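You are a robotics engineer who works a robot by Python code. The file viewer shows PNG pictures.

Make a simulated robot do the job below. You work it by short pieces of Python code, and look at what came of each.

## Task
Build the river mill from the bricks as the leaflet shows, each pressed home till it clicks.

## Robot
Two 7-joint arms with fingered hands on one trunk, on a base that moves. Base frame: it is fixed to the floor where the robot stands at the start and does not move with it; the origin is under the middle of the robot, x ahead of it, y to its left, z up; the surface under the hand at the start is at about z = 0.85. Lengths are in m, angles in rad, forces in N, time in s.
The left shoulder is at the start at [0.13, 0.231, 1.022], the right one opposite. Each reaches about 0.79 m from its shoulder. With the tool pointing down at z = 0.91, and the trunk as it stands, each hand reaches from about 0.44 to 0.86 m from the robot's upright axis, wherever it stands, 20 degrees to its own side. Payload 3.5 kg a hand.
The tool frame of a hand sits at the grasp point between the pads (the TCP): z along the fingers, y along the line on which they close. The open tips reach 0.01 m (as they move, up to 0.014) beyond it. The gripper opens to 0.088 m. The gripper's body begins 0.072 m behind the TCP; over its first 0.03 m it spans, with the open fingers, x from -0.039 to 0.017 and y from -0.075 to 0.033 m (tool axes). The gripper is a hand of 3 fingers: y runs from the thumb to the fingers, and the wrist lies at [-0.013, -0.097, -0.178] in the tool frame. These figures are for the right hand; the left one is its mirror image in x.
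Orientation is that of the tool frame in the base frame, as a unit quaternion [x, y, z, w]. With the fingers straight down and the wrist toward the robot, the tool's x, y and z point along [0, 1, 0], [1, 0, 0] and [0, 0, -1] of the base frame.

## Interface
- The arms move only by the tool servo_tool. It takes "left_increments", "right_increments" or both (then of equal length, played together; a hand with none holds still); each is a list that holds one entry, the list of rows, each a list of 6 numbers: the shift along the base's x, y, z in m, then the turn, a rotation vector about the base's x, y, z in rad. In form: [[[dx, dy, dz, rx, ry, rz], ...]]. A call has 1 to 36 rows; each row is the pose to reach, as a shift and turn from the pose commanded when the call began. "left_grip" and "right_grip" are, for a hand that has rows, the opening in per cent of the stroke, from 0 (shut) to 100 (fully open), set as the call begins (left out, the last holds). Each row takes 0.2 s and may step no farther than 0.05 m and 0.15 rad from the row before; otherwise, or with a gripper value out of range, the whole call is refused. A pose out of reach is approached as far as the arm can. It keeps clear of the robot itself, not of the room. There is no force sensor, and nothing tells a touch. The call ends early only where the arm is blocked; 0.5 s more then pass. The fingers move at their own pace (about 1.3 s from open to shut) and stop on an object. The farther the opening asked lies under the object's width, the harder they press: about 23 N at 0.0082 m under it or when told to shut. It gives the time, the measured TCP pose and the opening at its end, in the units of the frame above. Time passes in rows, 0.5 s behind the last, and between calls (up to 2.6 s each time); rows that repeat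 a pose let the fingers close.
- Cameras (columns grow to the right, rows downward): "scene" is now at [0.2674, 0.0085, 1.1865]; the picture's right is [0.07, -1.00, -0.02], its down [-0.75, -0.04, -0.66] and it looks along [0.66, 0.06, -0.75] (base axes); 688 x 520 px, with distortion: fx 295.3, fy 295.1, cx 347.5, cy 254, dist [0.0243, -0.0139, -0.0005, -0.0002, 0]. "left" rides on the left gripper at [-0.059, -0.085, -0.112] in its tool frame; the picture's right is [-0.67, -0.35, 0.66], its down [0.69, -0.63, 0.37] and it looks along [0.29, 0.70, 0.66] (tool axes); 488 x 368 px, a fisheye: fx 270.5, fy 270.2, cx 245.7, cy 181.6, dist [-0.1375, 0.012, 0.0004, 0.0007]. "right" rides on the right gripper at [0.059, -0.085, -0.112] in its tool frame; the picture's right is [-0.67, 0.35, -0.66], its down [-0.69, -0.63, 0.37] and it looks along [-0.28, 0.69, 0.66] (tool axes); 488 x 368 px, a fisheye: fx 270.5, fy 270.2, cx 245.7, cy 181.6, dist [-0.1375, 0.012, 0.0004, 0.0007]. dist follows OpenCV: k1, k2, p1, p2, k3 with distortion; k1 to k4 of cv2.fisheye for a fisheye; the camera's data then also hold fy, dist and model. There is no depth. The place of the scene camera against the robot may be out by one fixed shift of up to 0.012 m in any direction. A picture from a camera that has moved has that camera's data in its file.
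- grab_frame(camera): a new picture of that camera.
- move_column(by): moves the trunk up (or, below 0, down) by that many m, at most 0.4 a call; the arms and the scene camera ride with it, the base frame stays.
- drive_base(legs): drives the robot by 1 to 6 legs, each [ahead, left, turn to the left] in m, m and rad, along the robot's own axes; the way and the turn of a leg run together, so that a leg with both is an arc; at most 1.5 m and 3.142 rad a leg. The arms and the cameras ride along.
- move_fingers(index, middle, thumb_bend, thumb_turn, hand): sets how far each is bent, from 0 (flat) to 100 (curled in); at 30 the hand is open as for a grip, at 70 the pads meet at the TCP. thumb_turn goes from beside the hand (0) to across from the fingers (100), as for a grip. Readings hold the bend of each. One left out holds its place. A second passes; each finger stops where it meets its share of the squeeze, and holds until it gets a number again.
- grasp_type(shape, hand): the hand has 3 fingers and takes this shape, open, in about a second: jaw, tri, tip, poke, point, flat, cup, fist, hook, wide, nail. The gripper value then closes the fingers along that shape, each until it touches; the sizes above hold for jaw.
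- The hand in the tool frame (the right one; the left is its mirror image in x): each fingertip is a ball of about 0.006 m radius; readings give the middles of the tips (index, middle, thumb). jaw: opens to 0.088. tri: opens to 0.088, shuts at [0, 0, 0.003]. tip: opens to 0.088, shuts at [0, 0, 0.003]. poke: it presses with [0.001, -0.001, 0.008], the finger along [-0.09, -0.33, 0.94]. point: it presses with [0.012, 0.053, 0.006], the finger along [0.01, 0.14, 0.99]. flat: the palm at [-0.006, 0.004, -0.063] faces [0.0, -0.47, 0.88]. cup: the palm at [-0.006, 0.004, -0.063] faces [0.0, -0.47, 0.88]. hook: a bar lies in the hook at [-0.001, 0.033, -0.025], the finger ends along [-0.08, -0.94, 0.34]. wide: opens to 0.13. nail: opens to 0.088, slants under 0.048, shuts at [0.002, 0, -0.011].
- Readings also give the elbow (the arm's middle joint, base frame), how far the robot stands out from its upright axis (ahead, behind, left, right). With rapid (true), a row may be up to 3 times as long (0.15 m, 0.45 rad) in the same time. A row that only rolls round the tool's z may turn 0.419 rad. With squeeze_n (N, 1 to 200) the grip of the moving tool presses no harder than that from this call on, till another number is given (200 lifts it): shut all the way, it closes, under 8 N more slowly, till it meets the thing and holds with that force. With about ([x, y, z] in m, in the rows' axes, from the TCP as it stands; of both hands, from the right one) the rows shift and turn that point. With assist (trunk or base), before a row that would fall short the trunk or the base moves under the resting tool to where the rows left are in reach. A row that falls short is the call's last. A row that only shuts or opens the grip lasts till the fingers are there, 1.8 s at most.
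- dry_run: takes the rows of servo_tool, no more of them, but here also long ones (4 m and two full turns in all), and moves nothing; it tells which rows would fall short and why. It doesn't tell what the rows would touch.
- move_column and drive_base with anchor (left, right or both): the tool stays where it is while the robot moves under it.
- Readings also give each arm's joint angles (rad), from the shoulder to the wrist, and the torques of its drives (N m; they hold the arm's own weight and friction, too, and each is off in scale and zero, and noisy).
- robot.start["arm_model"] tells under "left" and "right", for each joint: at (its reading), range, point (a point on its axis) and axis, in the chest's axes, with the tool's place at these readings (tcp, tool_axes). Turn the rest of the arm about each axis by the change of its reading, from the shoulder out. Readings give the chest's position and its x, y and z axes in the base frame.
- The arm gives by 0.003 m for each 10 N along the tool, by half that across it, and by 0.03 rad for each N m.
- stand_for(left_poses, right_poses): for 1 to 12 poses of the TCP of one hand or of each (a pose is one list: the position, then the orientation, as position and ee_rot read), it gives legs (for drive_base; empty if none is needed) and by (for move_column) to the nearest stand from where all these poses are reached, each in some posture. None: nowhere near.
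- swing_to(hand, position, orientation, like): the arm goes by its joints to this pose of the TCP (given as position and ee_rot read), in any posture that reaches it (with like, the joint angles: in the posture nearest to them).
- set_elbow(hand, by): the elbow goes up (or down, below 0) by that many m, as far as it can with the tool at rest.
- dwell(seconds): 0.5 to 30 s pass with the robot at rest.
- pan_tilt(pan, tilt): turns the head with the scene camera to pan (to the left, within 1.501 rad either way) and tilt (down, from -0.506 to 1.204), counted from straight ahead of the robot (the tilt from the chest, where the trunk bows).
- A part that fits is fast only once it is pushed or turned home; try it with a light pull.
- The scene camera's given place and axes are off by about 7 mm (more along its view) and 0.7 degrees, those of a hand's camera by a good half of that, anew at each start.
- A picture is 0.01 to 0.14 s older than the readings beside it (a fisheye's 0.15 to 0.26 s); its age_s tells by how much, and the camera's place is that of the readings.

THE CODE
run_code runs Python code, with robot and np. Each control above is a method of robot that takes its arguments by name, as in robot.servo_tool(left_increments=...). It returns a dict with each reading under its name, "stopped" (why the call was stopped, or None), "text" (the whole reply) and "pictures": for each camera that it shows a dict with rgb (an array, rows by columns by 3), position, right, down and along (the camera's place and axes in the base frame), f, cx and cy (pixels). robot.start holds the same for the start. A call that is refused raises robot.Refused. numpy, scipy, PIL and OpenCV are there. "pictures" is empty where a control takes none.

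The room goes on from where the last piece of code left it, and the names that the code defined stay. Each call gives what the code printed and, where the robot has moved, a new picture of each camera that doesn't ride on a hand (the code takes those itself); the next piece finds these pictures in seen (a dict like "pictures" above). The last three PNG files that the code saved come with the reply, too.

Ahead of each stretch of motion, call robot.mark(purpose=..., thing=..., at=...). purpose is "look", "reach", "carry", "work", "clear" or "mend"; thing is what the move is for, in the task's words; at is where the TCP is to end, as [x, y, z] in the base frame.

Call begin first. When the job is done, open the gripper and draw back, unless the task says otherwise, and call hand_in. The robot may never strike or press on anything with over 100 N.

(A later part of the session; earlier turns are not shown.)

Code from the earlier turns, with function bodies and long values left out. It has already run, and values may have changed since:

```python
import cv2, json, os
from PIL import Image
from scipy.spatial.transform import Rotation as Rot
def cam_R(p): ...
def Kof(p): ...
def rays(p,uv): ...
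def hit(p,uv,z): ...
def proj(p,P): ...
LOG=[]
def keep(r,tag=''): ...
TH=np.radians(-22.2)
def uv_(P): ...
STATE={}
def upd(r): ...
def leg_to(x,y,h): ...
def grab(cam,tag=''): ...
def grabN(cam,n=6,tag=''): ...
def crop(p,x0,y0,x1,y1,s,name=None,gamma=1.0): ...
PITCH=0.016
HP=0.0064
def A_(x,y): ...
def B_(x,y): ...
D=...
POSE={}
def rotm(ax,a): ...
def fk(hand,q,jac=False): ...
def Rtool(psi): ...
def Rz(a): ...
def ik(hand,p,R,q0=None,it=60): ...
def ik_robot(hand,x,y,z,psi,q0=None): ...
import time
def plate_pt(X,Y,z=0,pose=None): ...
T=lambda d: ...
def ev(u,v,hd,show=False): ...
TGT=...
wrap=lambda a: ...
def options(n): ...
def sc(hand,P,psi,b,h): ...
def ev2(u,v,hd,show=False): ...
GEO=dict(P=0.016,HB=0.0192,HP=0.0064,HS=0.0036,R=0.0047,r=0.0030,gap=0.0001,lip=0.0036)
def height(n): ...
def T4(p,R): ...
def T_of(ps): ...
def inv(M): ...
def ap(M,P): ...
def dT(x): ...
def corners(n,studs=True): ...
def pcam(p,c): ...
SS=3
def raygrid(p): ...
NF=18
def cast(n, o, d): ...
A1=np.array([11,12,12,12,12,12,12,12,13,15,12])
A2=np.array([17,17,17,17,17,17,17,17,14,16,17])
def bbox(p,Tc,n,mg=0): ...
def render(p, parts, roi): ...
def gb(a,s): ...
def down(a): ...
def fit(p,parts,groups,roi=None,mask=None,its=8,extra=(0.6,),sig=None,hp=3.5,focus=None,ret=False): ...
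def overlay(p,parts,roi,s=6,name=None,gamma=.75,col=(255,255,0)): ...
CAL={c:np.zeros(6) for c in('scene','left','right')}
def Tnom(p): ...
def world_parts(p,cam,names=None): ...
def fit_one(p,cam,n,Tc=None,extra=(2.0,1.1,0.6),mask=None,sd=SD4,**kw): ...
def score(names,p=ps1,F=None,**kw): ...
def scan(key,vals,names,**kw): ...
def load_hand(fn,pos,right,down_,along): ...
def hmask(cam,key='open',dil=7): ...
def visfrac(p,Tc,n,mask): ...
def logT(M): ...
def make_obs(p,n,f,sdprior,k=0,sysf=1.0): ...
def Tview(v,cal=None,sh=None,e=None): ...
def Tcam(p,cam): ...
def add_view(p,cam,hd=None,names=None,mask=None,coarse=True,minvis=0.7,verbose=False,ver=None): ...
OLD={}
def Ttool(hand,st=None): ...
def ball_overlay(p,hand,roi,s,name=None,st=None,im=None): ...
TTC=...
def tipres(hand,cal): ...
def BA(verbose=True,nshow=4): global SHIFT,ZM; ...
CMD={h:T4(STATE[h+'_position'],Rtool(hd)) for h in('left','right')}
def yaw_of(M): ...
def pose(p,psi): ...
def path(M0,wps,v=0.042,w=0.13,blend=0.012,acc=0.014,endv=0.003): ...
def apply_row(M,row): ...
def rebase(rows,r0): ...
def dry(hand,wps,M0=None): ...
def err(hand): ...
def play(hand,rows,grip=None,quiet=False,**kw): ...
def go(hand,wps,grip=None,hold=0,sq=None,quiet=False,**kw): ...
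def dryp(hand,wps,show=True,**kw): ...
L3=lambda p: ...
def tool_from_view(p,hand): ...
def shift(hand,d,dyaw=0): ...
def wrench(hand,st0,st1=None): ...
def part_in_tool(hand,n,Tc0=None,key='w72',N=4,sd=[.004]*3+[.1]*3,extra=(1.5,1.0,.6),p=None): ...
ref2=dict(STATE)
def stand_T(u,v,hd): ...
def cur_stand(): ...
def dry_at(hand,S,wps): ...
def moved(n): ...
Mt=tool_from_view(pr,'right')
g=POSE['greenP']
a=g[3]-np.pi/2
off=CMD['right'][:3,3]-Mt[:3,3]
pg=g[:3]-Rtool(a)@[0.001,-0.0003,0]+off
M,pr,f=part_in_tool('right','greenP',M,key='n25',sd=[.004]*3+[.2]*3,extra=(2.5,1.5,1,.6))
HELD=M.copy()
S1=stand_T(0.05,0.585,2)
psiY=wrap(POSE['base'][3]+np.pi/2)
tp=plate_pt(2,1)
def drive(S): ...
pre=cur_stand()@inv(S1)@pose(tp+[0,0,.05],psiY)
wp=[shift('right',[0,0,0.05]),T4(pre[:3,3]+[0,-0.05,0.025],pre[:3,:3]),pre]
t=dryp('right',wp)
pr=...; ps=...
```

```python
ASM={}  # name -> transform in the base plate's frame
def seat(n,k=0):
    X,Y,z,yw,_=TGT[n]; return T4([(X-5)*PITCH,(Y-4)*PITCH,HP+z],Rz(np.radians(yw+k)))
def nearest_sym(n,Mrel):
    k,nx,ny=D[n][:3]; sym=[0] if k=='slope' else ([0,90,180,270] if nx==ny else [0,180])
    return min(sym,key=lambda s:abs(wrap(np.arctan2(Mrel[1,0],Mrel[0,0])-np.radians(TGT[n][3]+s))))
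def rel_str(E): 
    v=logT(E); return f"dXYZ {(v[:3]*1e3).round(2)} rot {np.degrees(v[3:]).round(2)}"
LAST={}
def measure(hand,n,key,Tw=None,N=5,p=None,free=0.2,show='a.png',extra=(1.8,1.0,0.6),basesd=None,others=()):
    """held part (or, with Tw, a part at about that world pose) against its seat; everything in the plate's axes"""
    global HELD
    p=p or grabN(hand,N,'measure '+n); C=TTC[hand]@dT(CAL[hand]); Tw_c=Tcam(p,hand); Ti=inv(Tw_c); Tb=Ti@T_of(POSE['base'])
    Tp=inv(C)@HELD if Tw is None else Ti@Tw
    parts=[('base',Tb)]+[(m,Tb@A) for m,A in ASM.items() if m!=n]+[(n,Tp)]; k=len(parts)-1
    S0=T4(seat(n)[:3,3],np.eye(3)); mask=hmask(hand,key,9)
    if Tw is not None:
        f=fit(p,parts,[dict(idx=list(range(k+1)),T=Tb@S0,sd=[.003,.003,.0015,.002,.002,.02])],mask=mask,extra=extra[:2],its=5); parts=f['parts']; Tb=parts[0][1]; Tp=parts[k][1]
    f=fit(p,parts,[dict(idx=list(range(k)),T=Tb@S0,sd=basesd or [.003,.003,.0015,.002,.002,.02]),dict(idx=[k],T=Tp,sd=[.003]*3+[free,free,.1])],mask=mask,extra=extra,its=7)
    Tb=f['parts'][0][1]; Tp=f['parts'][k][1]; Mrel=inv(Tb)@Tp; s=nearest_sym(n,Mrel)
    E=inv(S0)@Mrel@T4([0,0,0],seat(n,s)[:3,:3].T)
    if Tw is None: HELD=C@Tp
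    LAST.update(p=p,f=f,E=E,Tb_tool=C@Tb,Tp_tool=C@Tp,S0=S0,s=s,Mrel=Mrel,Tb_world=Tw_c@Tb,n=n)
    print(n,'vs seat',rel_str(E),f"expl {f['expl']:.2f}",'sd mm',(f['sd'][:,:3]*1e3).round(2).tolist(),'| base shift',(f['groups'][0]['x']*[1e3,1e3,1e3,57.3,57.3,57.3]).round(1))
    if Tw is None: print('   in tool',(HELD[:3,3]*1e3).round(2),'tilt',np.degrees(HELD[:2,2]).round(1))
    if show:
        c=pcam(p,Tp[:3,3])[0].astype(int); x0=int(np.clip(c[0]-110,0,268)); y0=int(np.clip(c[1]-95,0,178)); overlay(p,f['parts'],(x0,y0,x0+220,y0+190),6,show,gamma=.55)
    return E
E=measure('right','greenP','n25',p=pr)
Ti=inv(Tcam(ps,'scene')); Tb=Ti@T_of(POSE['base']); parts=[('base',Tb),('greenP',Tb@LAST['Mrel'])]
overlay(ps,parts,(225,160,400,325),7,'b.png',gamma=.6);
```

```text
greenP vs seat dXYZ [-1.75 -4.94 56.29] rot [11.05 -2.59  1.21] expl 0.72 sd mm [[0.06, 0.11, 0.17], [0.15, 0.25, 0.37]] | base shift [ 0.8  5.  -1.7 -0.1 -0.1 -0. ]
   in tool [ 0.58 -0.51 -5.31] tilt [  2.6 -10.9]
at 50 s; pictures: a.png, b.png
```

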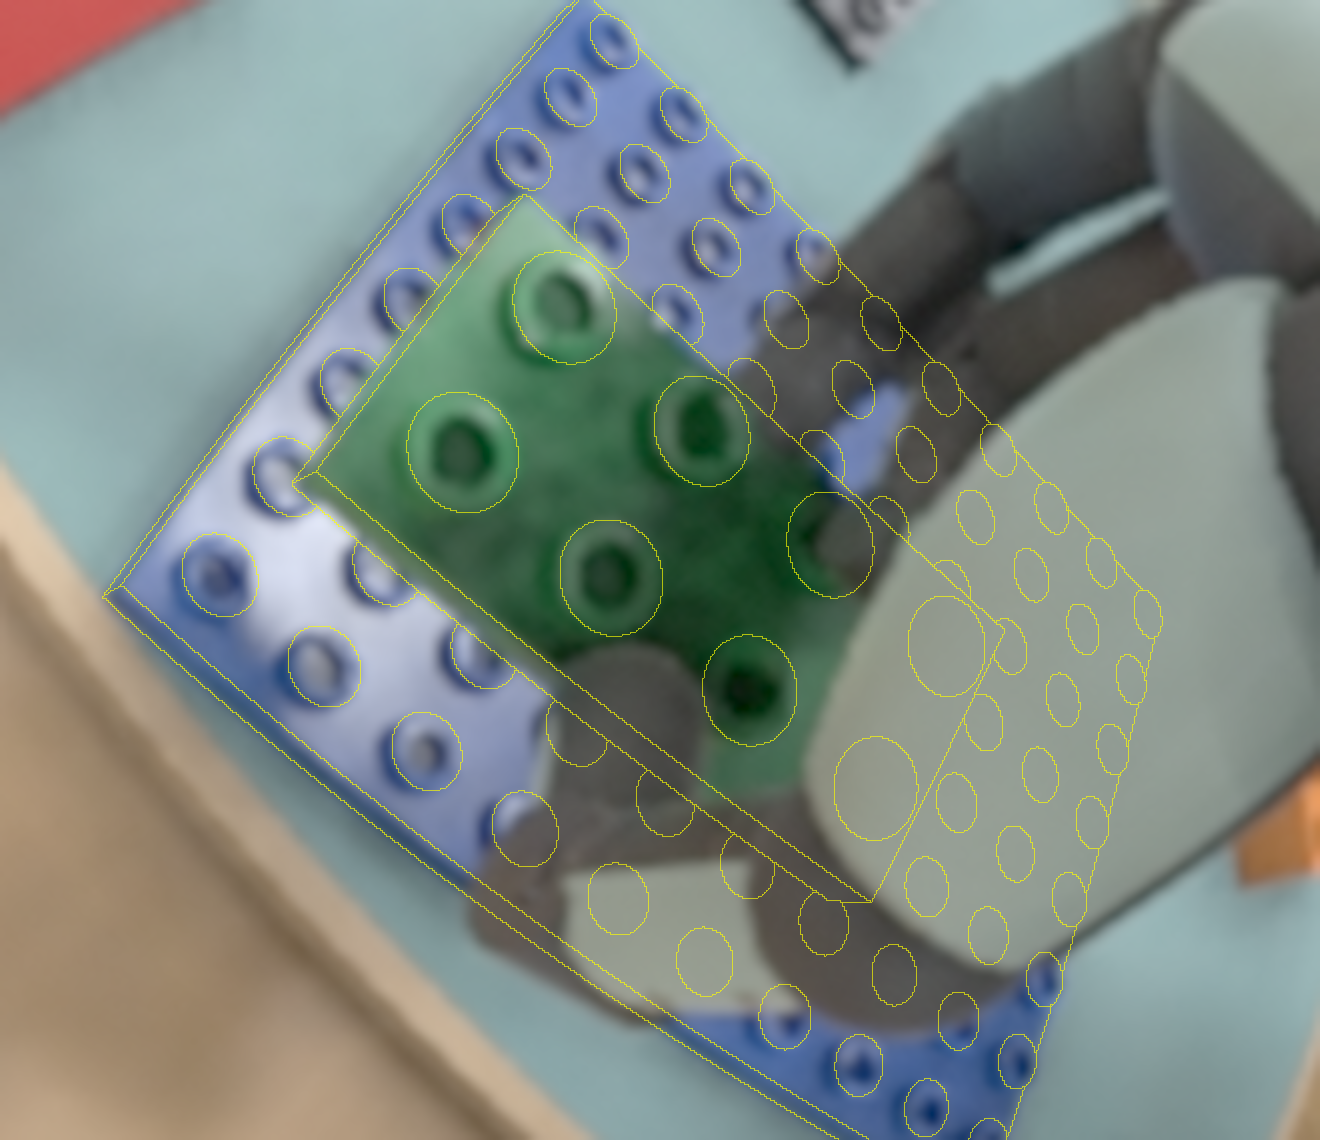

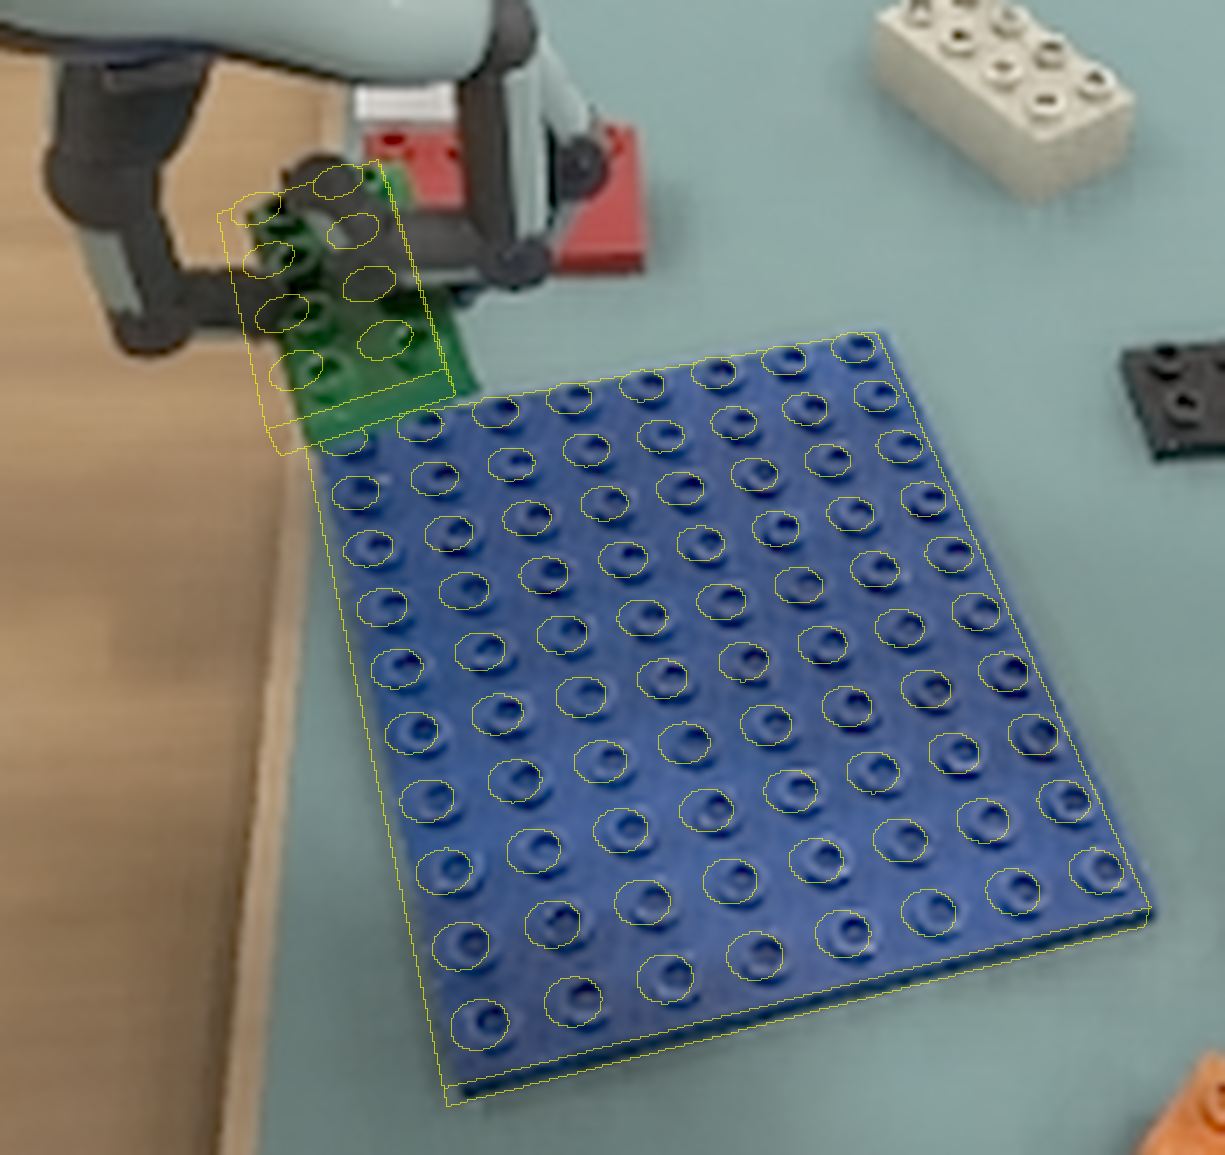

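```python
def correct(hand,E,want_xyz,want_rot=(0,0,0)):
    """tool pose that takes the held part from E (vs seat, plate axes) to the wanted offset"""
    Ws=T4(LAST['S0'][:3,3],np.eye(3)); Tb_cmd=CMD[hand]@LAST['Tb_tool']@Ws
    Tb_cmd[:3,:3]=Rz(np.arctan2(Tb_cmd[1,0],Tb_cmd[0,0]))
    Wt=T4(want_xyz,Rot.from_rotvec(np.radians(want_rot)).as_matrix())
    return Tb_cmd@Wt@inv(E)@inv(Tb_cmd)@CMD[hand]
def rel_cov(f,sds,Tp,Tb,lat,along):
    pw=1/np.concatenate(sds)**2; Cv=np.linalg.inv(f['H']+np.diag(pw)); Rp=(inv(Tb)@Tp)[:3,:3]; d=(inv(f['groups'][0]['T'])@Tp)[:3,3]
    sk=np.array([[0,-d[2],d[1]],[d[2],0,-d[0]],[-d[1],d[0],0]]); J=np.hstack([-np.eye(3),sk,Rp,np.zeros((3,3))])
    ray=Tb[:3,:3].T@Tp[:3,3]; ray/=np.linalg.norm(ray); return J@Cv@J.T+np.eye(3)*lat**2+np.outer(ray,ray)*along**2
def scene_rel(n,ps=None,show='b.png',mask=None,E0=None,auto=True):
    ps=ps or grabN('scene',6,'measure '+n); Ti=inv(Tcam(ps,'scene')); Tb=Ti@T_of(POSE['base']); S0=LAST['S0']; Rs=T4([0,0,0],seat(n,LAST['s'])[:3,:3])
    asm=lambda Tb:[('base',Tb)]+[(m,Tb@A) for m,A in ASM.items() if m!=n]
    E0=LAST['E'] if E0 is None else E0
    if mask is None and auto: mask=scene_mask(ps)
    parts=asm(Tb)+[(n,Tb@S0@E0@Rs)]; k=len(parts)-1; sb=[.003,.003,.0015,.002,.002,.02]
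    f=fit(ps,parts,[dict(idx=list(range(k+1)),T=Tb@S0,sd=sb)],extra=(1.5,0.8),mask=mask,its=5); Tb=f['parts'][0][1]; parts=f['parts']; sp=[.003,.003,.002,.02,.02,.03]
    f=fit(ps,parts,[dict(idx=list(range(k)),T=Tb@S0,sd=sb),dict(idx=[k],T=parts[k][1],sd=sp)],extra=(1.3,0.8,0.5),mask=mask,its=6)
    Tb=f['parts'][0][1]; Tp=f['parts'][k][1]; E=inv(S0)@inv(Tb)@Tp@inv(Rs); Cs=rel_cov(f,[sb,sp],Tp,Tb,0.00025,0.004)
    fh=LAST['f']; Ch=rel_cov(fh,[g['sd'] for g in fh['groups']],fh['parts'][-1][1],fh['parts'][0][1],0.00015,0.001)
    Wh,Ws=np.linalg.inv(Ch),np.linalg.inv(Cs); Ef=LAST['E'].copy(); Cf=np.linalg.inv(Wh+Ws); Ef[:3,3]=Cf@(Wh@LAST['E'][:3,3]+Ws@E[:3,3])
    r=E[:3,3]-LAST['E'][:3,3]; print('   scene',rel_str(E),f"expl {f['expl']:.2f} chi {r@np.linalg.solve(Ch+Cs,r):.1f}",'=> fused',(Ef[:3,3]*1e3).round(2),'+-',(np.sqrt(np.diag(Cf))*1e3).round(2))
    if show:
        c=pcam(ps,Tp[:3,3])[0].astype(int); x0=int(np.clip(c[0]-55,0,578)); y0=int(np.clip(c[1]-55,0,410)); im=overlay(ps,f['parts'],(x0,y0,x0+110,y0+110),7,None,gamma=.55)
        raw=crop(ps,x0,y0,x0+110,y0+110,7,None,.55)
        if mask is not None: mm=cv2.resize(mask[y0:y0+110,x0:x0+110].astype(np.uint8),None,fx=7,fy=7,interpolation=0)==0; im[mm]=im[mm]//2+np.array([60,0,0],np.uint8)
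        Image.fromarray(np.hstack([im,raw])).save(show)
    LAST.update(ps=ps,fs=f,Es=E,Ef=Ef); return Ef
def scene_mask(ps):
    # the fingers' dark grey, opened so that thin shadows stay in
    a=cv2.GaussianBlur(ps['avg'],(0,0),0.6); mx=a.max(2); mn=a.min(2); m=((mx-mn)<0.30*mx+2)&(mx<62)
    m=cv2.morphologyEx(m.astype(np.uint8),cv2.MORPH_OPEN,np.ones((4,4),np.uint8)); return cv2.dilate(m,np.ones((5,5),np.uint8))==0
E1=E.copy(); E1[1,3]+=0.002; Ef=scene_rel('greenP',ps,E0=E1)
go('right',[correct('right',Ef,[0,-0.0003,0.014],(11,0,0))],v=0.015,acc=0.008)
E=measure('right','greenP','n25'); Ef=scene_rel('greenP')
```

```text
scene dXYZ [-3.17 -2.24 54.36] rot [12.01 -1.84  1.32] expl 0.85 chi 28.6 => fused [-1.28 -3.35 55.13] +- [0.2  0.21 0.26]
t51.5 right cmd [0.8013 0.3489 0.8741] psi -79.1 err [ 0.15  1.65 -0.8   0.32  0.13  0.45] gap 0.0221 elbow z 1.1103
greenP vs seat dXYZ [-1.44  2.08 14.17] rot [10.3   0.11 -0.33] expl 0.71 sd mm [[0.05, 0.09, 0.11], [0.16, 0.23, 0.34]] | base shift [-1.5 -0.8 -1.3 -0.   0.1  0.1]
   in tool [ 0.89 -1.27 -5.92] tilt [  2.4 -10.5]
   scene dXYZ [-0.25  2.74 13.97] rot [10.57  0.42 -0.27] expl 0.83 chi 1.3 => fused [-1.04  2.73 13.32] +- [0.2  0.23 0.29]
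at 51 s; pictures: scene, a.png, b.png
```

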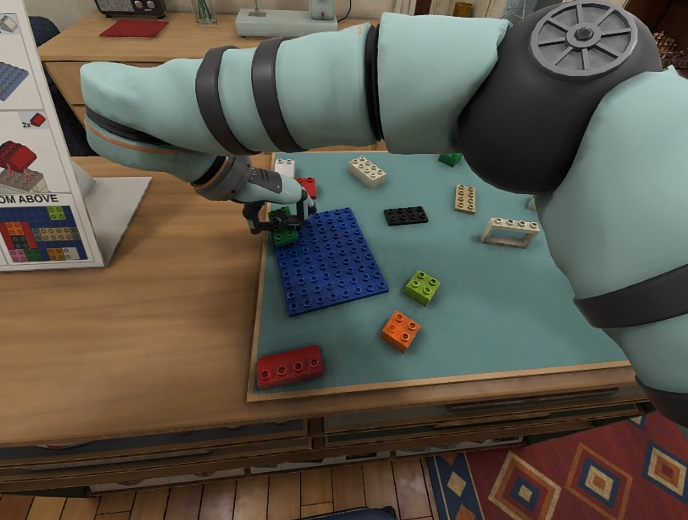

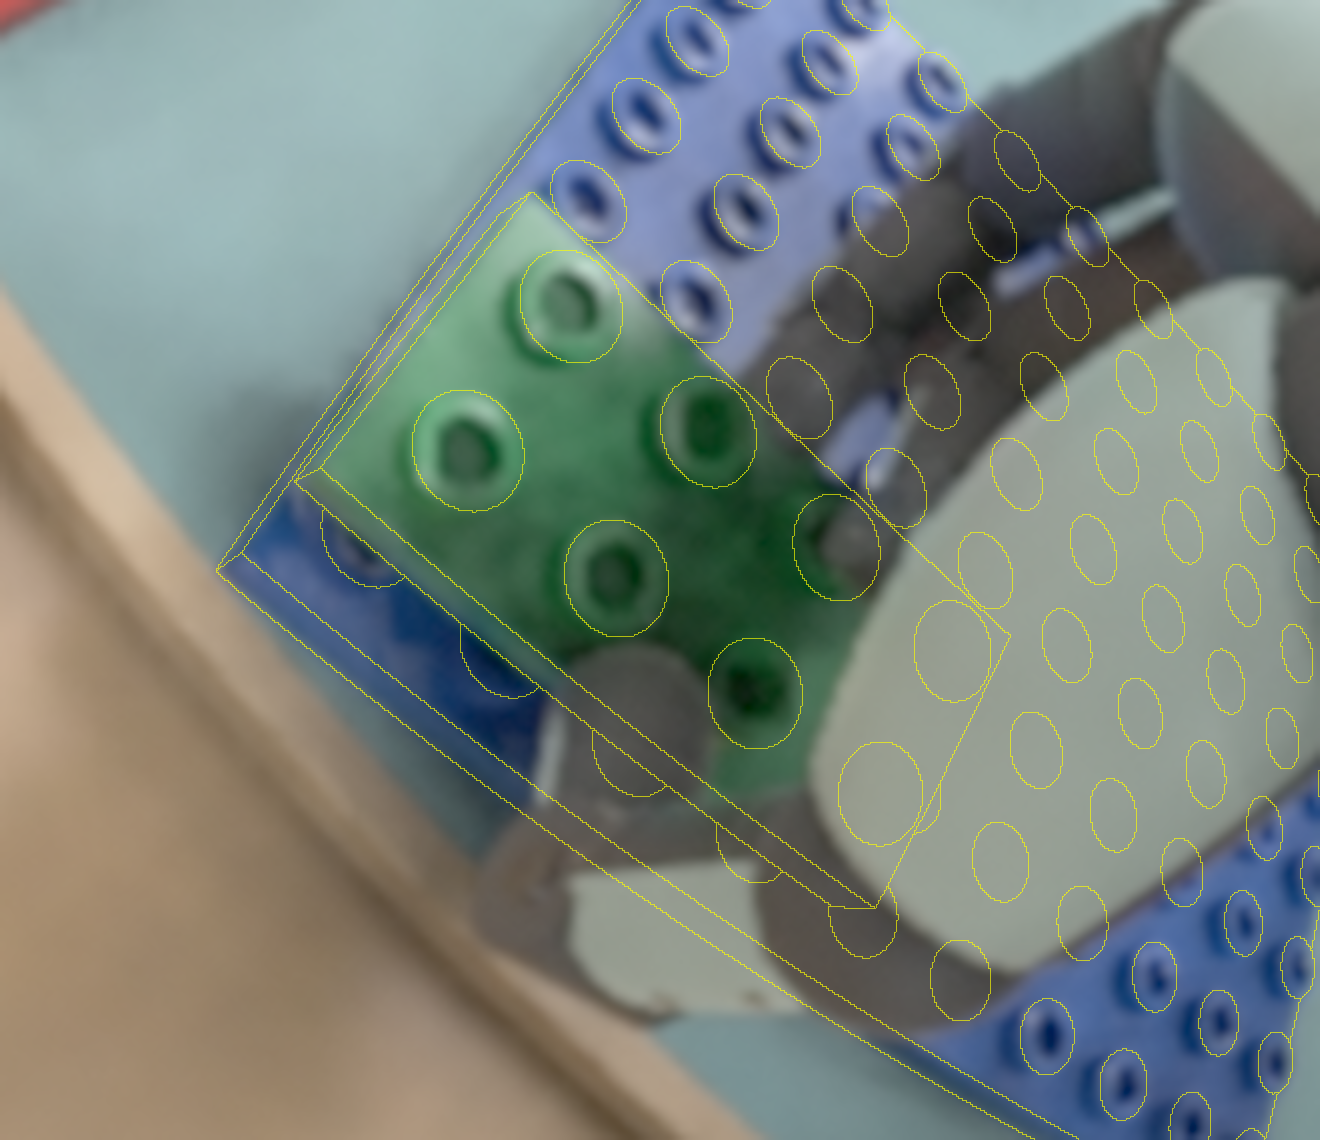

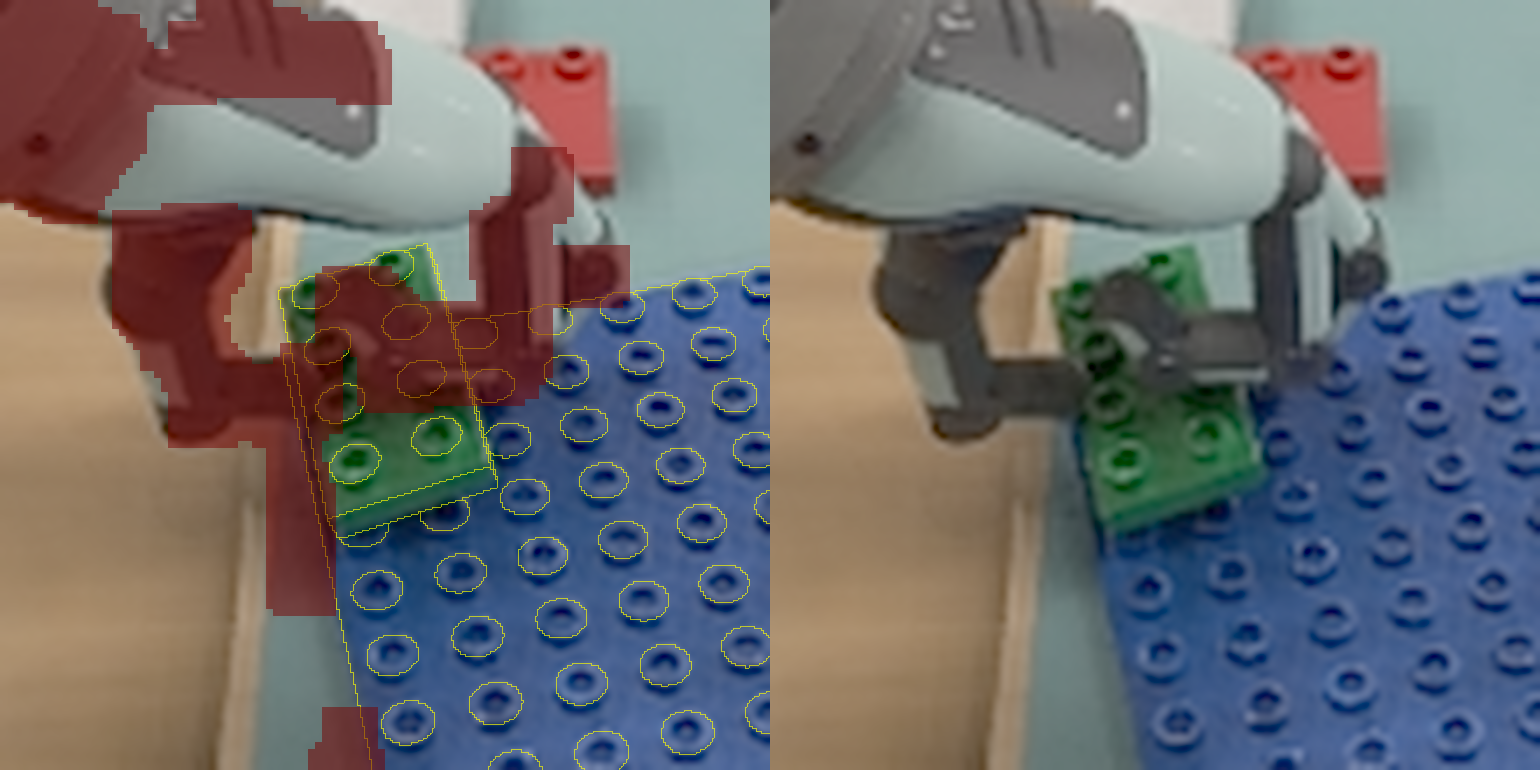

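```python
old=LAST['p']; E=measure('right','greenP','n25',show=None); Ef=scene_rel('greenP',show=None)
print(np.abs(old['avg']-LAST['p']['avg']).mean(), old['age_s'],LAST['p']['age_s'],old['position'],LAST['p']['position'])
```

```text
greenP vs seat dXYZ [-1.44  2.05 14.2 ] rot [10.29  0.11 -0.32] expl 0.71 sd mm [[0.05, 0.09, 0.11], [0.16, 0.23, 0.34]] | base shift [-1.5 -0.8 -1.3 -0.   0.1  0.1]
   in tool [ 0.9  -1.29 -5.94] tilt [  2.4 -10.5]
   scene dXYZ [-0.14  2.72 14.05] rot [10.44  0.52 -0.22] expl 0.83 chi 1.4 => fused [-1.03  2.72 13.31] +- [0.2  0.23 0.29]
1.7087128 0.207 0.207 [0.8732 0.4242 0.9875] [0.8732 0.4242 0.9875]
at 51 s; pictures: none, as the robot has not moved
```

```python
go('right',[correct('right',Ef,[0,-0.0003,0.0078],(10.3,0,0))],v=0.004,acc=0.003,endv=0.0015); ref=dict(STATE)
E=measure('right','greenP','n25'); Ef=scene_rel('greenP')
```

```text
t52.3 right cmd [0.8009 0.352  0.8686] psi -78.8 err [ 0.6   2.19  0.01  0.19 -0.01  0.13] gap 0.0221 elbow z 1.106
greenP vs seat dXYZ [-0.96 -2.47 12.  ] rot [ 8.97  0.22 -0.95] expl 0.77 sd mm [[0.05, 0.1, 0.11], [0.15, 0.21, 0.29]] | base shift [ 0.7  0.5 -0.5  0.1 -0.   0.1]
   in tool [ 1.59 -3.23 -7.71] tilt [ 2.3 -9.3]
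   scene dXYZ [ 0.74  0.3  10.29] rot [ 9.23 -1.57 -0.28] expl 0.82 chi 13.8 => fused [ 0.11 -0.57  9.65] +- [0.21 0.27 0.34]
at 52 s; pictures: scene, a.png, b.png
```

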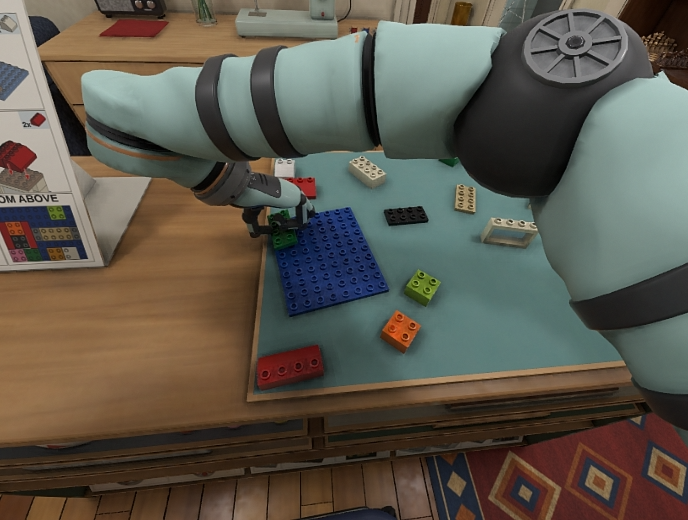

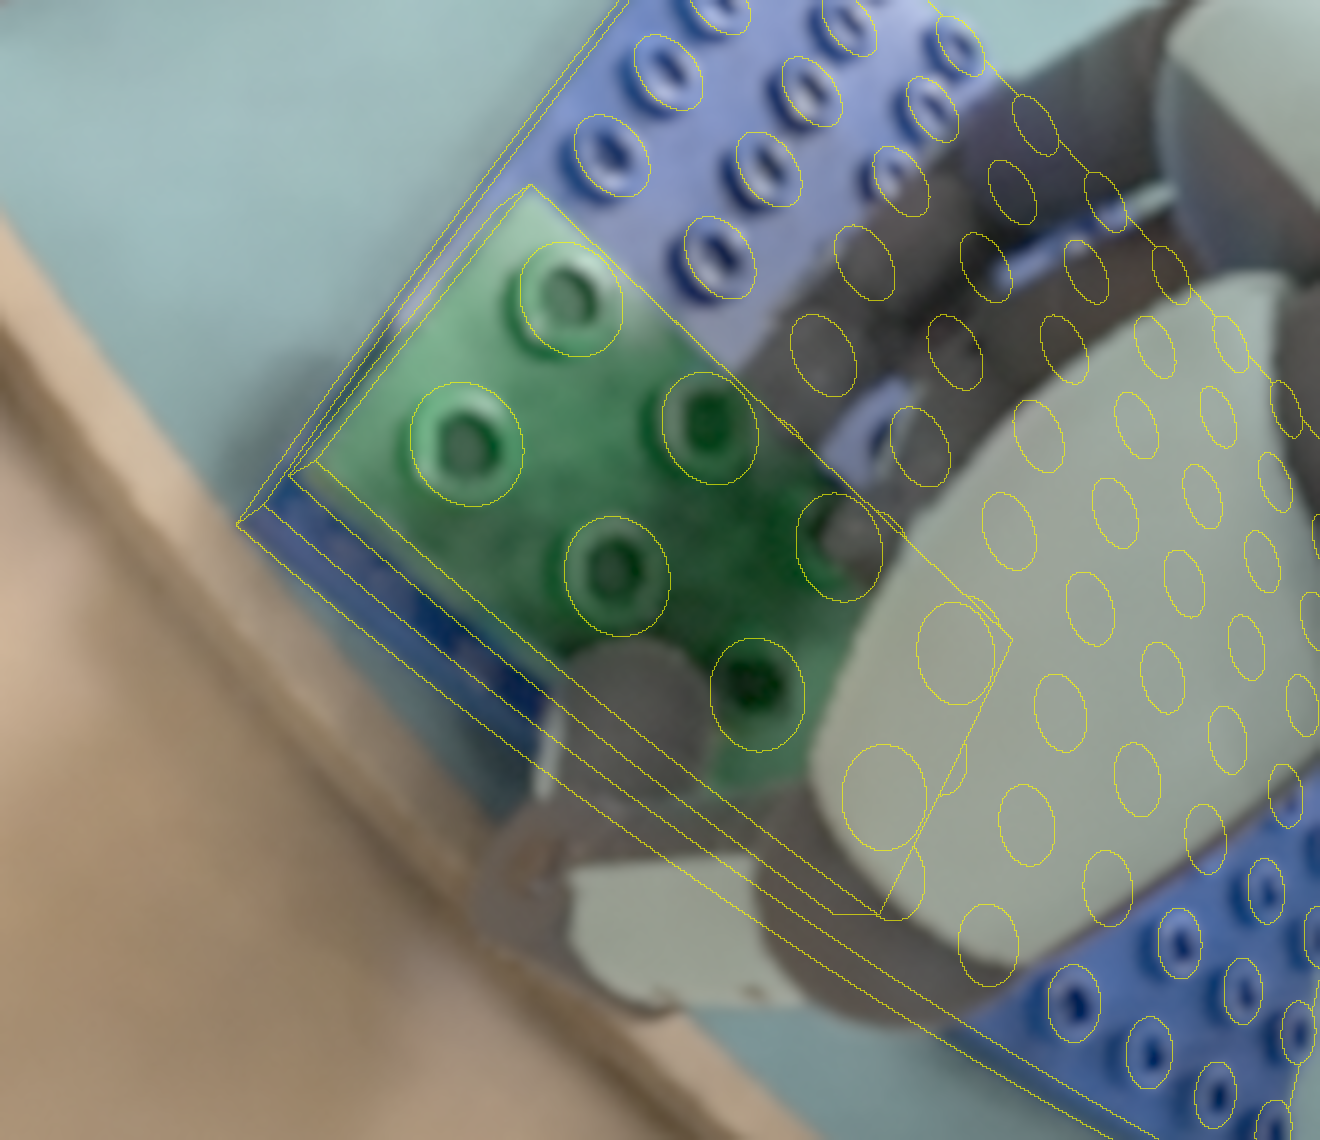

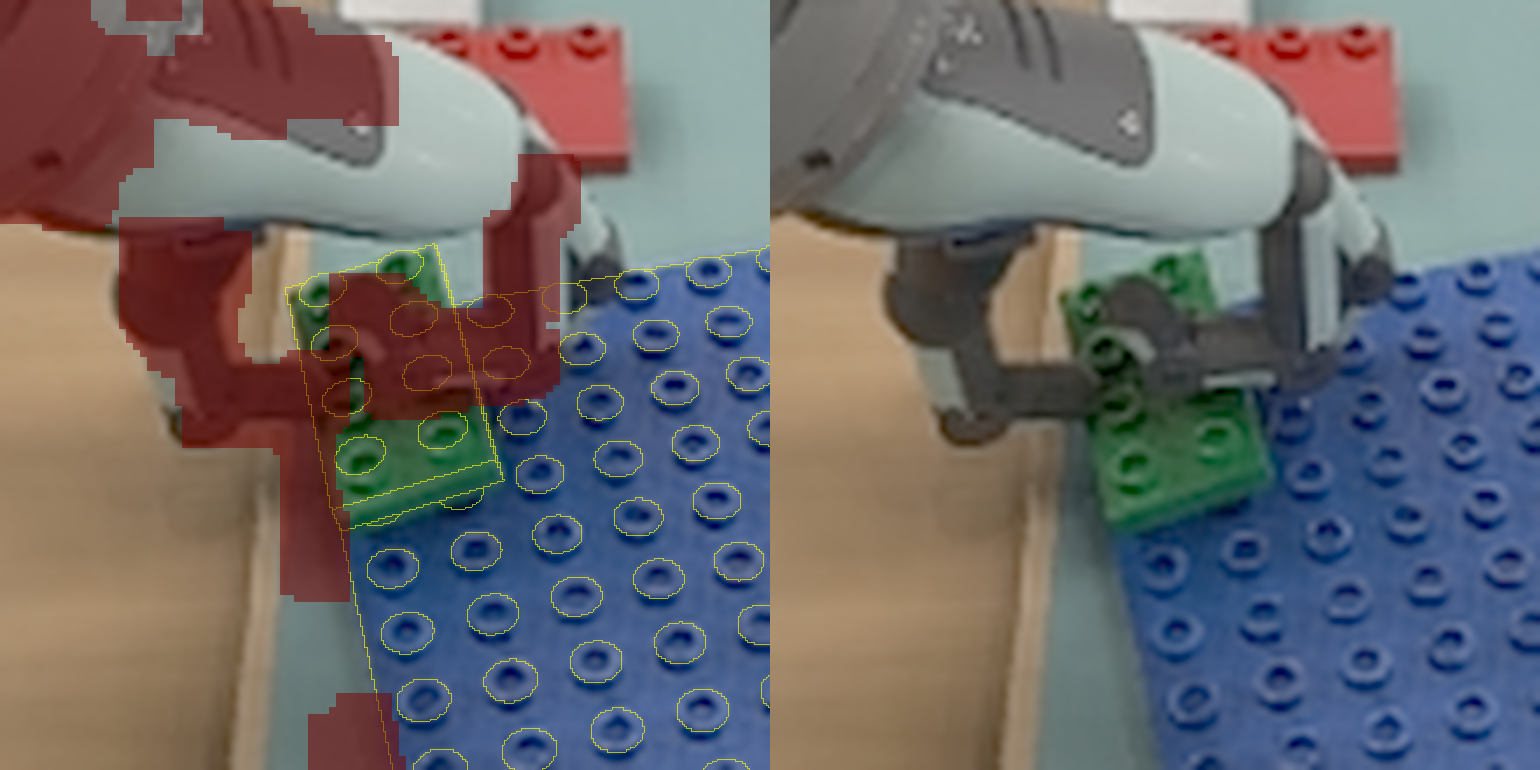

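```python
def fit(p,parts,groups,roi=None,mask=None,its=8,extra=(0.6,),sig=None,hp=3.5,focus=None,ret=False,tile=None,lam=0.03):
    parts=[(n,M.copy()) for n,M in parts]; groups=[dict(g,T=g['T'].copy(),x=np.zeros(6)) for g in groups]
    sig=sig or (0.45 if p['model']=='radial' else SIGH); tile=tile or (14 if p['model']=='radial' else 20)
    img=p.get('avg',p['rgb']).astype(np.float32); H,W=img.shape[:2]
    act=focus if focus is not None else [i for g in groups for i in g['idx']]
    if roi is None:
        bs=[b for b in(bbox(p,parts[i][1],parts[i][0],10) for i in act) if b]
        if not bs: return None
        bs=np.array(bs); roi=[bs[:,0].min(),bs[:,1].min(),bs[:,2].max(),bs[:,3].max()]
    x0,y0,x1,y1=roi; h,w=y1-y0,x1-x0; I0=img[y0:y1,x0:x1]
    M=np.ones((h,w),np.float32) if mask is None else mask[y0:y1,x0:x1].astype(np.float32)
    uu,vv=np.meshgrid(np.arange(x0,x1),np.arange(y0,y1))
    if p['model']!='radial': M=M*(np.hypot(uu-p['cx'],vv-p['cy'])<252)
    M=M.astype(np.float32); TI=((vv-y0)//tile)*(w//tile+1)+(uu-x0)//tile; nT=TI.max()+1; TIf=TI.ravel()
    d,gu,gv=[z[y0*SS:y1*SS,x0*SS:x1*SS] for z in raygrid(p)]
    pix=(np.arange(h*SS)[:,None]//SS)*w+np.arange(w*SS)[None,:]//SS
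    gid=np.full(len(parts)+1,-1)
    for k,g in enumerate(groups): gid[g['idx']]=k
    for ex in extra:
      wr=np.ones((h,w),np.float32); hs=max(hp,2.5*ex); local=ex<1.25
      Mb=gb(M,ex)[...,None]+1e-3; Mh=gb(M,hs)[...,None]+1e-3
      def band(a): a=a*M[...,None]; return gb(a,ex)/Mb-gb(a,hs)/Mh
      I=band(I0)
      for it in range(its):
        Tt,ID,CL,X1,X2=render(p,parts,roi); on=ID>=0; K=NF*len(parts)
        b0=ID[on].astype(int)*NF; c=CL[on]; px=pix[on]
        ks=np.r_[b0+c,b0+A1[c],b0+A2[c]]; ws=np.r_[np.ones(len(c)),X1[on],X2[on]]
        used=np.flatnonzero(np.bincount(ks,np.abs(ws),K)>3); nu=len(used); mp=np.full(K,nu+1); mp[used]=np.arange(nu); Ku=nu+2
        if nu==0: return None
        F=np.bincount(np.tile(px,3)*Ku+mp[ks],ws,h*w*Ku).reshape(h,w,Ku)[...,:-1].astype(np.float32)/SS**2
        cov=down(on.astype(np.float32)); halo=gb(cov,3); F[...,nu]=halo*(1-cov); Fb=band(gb(F,sig))
        reg=cv2.dilate(down(np.isin(ID,act).astype(np.float32)),np.ones((int(5+3*ex),)*2,np.uint8))>0
        sel=reg&(M>.5)
        if sel.sum()<30: return None
        Fs=Fb[sel].astype(np.float64); Is=I[sel].astype(np.float64); ww=wr[sel].astype(np.float64); ts=TI[sel]
        tl=[]
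        if local:
            for t in np.unique(ts):
                ii=np.flatnonzero(ts==t); jj=np.flatnonzero((Fs[ii]**2).sum(0)>2e-3); tl.append((t,ii,jj,Fs[np.ix_(ii,jj)]))
        for rep in range(2):
            FW=Fs*ww[:,None]; G=FW.T@Fs+2e-3*np.eye(Fs.shape[1]); Cc=np.linalg.solve(G,FW.T@Is); res=Is-Fs@Cc
            COL=np.zeros((nT,Ku,3),np.float32); COL[:,:-1]=Cc; Ps=[]
            for t,ii,jj,Ft in tl:
                fw=Ft*ww[ii,None]; Pm=np.linalg.solve(fw.T@Ft+lam*np.eye(len(jj)),fw.T); dc=Pm@res[ii]; res[ii]-=Ft@dc; COL[t,jj]+=dc; Ps.append(Pm)
            e=np.zeros((h,w),np.float32); e[sel]=(res**2).mean(1); e=gb(e,1.0); s2=max(np.median(e[sel]),0.5)
            wr=1/(1+e/(5*s2))**1.2
            if rep==0: ww=wr[sel].astype(np.float64)
        if not groups: break
        K0=np.full(ID.shape,nu); K1=np.full(ID.shape,nu+1); K2=K1.copy(); K0[on]=mp[b0+c]; K1[on]=mp[b0+A1[c]]; K2[on]=mp[b0+A2[c]]
        W0=np.where(on,1,cv2.resize(halo,None,fx=SS,fy=SS)).astype(np.float32)
        Jn=np.zeros((len(groups),6,3,h*w))
        for axis,gg in((1,gu),(0,gv)):
            s0=(slice(None),slice(0,-1)) if axis else (slice(0,-1),slice(None)); s1=(slice(None),slice(1,None)) if axis else (slice(1,None),slice(None))
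            nr=Tt[s1]<Tt[s0]; idn=np.where(nr,ID[s1],ID[s0]); tn=np.minimum(Tt[s1],Tt[s0]); gi=gid[idn]; nz=(K0[s1]!=K0[s0])|(np.abs(X1[s1]-X1[s0])+np.abs(X2[s1]-X2[s0])>3e-3)
            for k,g in enumerate(groups):
                m=(gi==k)&nz
                if not m.any(): continue
                pa=pix[s0][m]; pb=pix[s1][m]; tt=TIf[pa]
                cv_=lambda s: COL[tt,K0[s][m]]*W0[s][m][:,None]+COL[tt,K1[s][m]]*X1[s][m][:,None]+COL[tt,K2[s][m]]*X2[s][m][:,None]
                dc=cv_(s1)-cv_(s0)
                Rg=g['T'][:3,:3]; Pl=(d[s0][m]*tn[m][:,None]-g['T'][:3,3])@Rg; gl=(gg[s0][m]/tn[m][:,None])@Rg; mv=np.c_[gl,np.cross(Pl,gl)]
                for j in range(6):
                    for ch in range(3): wv=-dc[:,ch]*mv[:,j]*(.5/SS**2); Jn[k,j,ch]+=np.bincount(pa,wv,h*w)+np.bincount(pb,wv,h*w)
        Jb=band(gb(Jn.reshape(-1,h,w).transpose(1,2,0).astype(np.float32).copy(),sig))[sel].astype(np.float64)
        Jb=Jb-Fs@np.linalg.solve(G,FW.T@Jb)
        for (t,ii,jj,Ft),Pm in zip(tl,Ps): Jb[ii]-=Ft@(Pm@Jb[ii])
        J=Jb.reshape(len(Jb),-1,3); corr=20*s2*max(1,(ex/0.6)**2)
        Hh=np.einsum('nic,njc->ij',J*ww[:,None,None],J,optimize=True)/corr; gr=np.einsum('nic,nc->i',J,res*ww[:,None])/corr
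        sd=np.concatenate([g['sd'] for g in groups]); pw=1/np.maximum(sd,1e-9)**2; xx=np.concatenate([g['x'] for g in groups])
        dx=np.linalg.solve(Hh+np.diag(pw),gr-pw*xx)
        if it<its-2: dx*=1.3
        for k,g in enumerate(groups):
            x=dx[6*k:6*k+6]; Tn=g['T']@dT(x); Mv=Tn@inv(g['T']); g['T']=Tn; g['x']=g['x']+x
            for i in g['idx']: parts[i]=(parts[i][0],Mv@parts[i][1])
        if np.abs(dx.reshape(-1,6)*[1,1,1,.03,.03,.03]).max()<3e-5*(ex/.6)**2: break
    out=dict(parts=parts,groups=groups,roi=roi,s=np.sqrt(s2),rms=float(np.sqrt((res**2).mean())),expl=1-(res**2*ww[:,None]).sum()/(Is**2*ww[:,None]).sum(),n=int(sel.sum()),it=it)
    if groups: out['H']=Hh; out['sd']=np.sqrt(np.diag(np.linalg.inv(Hh+np.diag(pw)))).reshape(-1,6)
    if ret:
        Mi=np.zeros((h,w,3),np.float32); Mi[sel]=Is-res; out['vis']=(I*sel[...,None],Mi,wr*sel)
    return out
SIGH=0.85
# tune blur and stud shape for the hand camera on a clean close view
pc=[L['p'] for L in LOG if L['tag']=='greenP hover' and L['cam']=='right'][0]; mk=hmask('right','w72')
OP=dict(POSE); OP['greenP']=OLD['greenP']
FC={n:fit_one(pc,'right',n,inv(Tcam(pc,'right'))@T_of(OP[n]),mask=mk,extra=(1,.6),sd=[.004]*3+[.02,.02,.1]) for n in('tan','greenP','green22')}
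print('sig',[round(score(FC,pc,FC,mask=mk,sig=s),3) for s in(0.5,0.7,0.85,1.0,1.2)])
for k,vals in(('HS',[.0030,.0034,.0037,.004,.0044]),('R',[.0045,.0047,.0049,.0051]),('r',[.0026,.0028,.003,.0032,.0034]),('gap',[-.0001,.0001,.0003,.0005]),('HP',[.006,.0064,.0068])):
    scan(k,vals,list(FC),p=pc,F=FC,mask=mk)
print(GEO)
```

```text
sig [np.float64(1.485), np.float64(1.422), np.float64(1.357), np.float64(1.378), np.float64(1.388)]
HS [3.  3.4 3.7 4.  4.4] [1.455 1.418 1.357 1.377 1.367]
R [4.5 4.7 4.9 5.1] [1.353 1.354 1.377 1.442]
r [2.6 2.8 3.  3.2 3.4] [1.481 1.413 1.383 1.353 1.414]
gap [-0.1  0.1  0.3  0.5] [1.401 1.353 1.372 1.37 ]
HP [6.  6.4 6.8] [1.352 1.353 1.352]
{'P': 0.016, 'HB': 0.0192, 'HP': 0.0068, 'HS': 0.0037, 'R': 0.0045, 'r': 0.0032, 'gap': 0.0001, 'lip': 0.006}
at 52 s; pictures: none, as the robot has not moved
```

```python
GEO.update(HP=0.0064,R=0.0047)
pics=[L['p'] for L in LOG if L['cam']=='right' and L['tag'] in('greenP over','measure greenP')]
H0=HELD.copy(); t0=time.time()
for q in (pics[0],pics[1],pics[3]):
    HELD=H0.copy(); E=measure('right','greenP','n25',p=q)
print(time.time()-t0)
Ef=scene_rel('greenP',LAST['ps'])
```

```text
greenP vs seat dXYZ [-1.53 -3.42 54.55] rot [11.73 -1.84  1.19] expl 0.94 sd mm [[0.04, 0.09, 0.14], [0.06, 0.11, 0.21]] | base shift [ 0.9  4.6 -1.4 -0.1 -0.1  0. ]
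   in tool [ 0.35  0.57 -3.9 ] tilt [  1.9 -11.6]
greenP vs seat dXYZ [-1.17  3.62 13.3 ] rot [12.11 -0.17  0.66] expl 0.92 sd mm [[0.05, 0.08, 0.1], [0.1, 0.18, 0.28]] | base shift [-1.3 -0.9 -1.5  0.1 -0.   0.2]
   in tool [ 0.39  0.15 -4.84] tilt [  2.7 -12.4]
greenP vs seat dXYZ [0.17 0.73 9.13] rot [11.05 -0.41  0.04] expl 0.93 sd mm [[0.04, 0.08, 0.09], [0.1, 0.18, 0.27]] | base shift [ 0.7  0.2 -0.4  0.1 -0.2  0.1]
   in tool [ 0.4  -0.32 -5.01] tilt [  2.9 -11.4]
21.078164100646973
   scene dXYZ [0.23 0.61 8.09] rot [11.08  0.06  0.51] expl 0.91 chi 2.9 => fused [0.42 0.92 8.67] +- [0.18 0.21 0.26]
at 52 s; pictures: a.png, b.png
```

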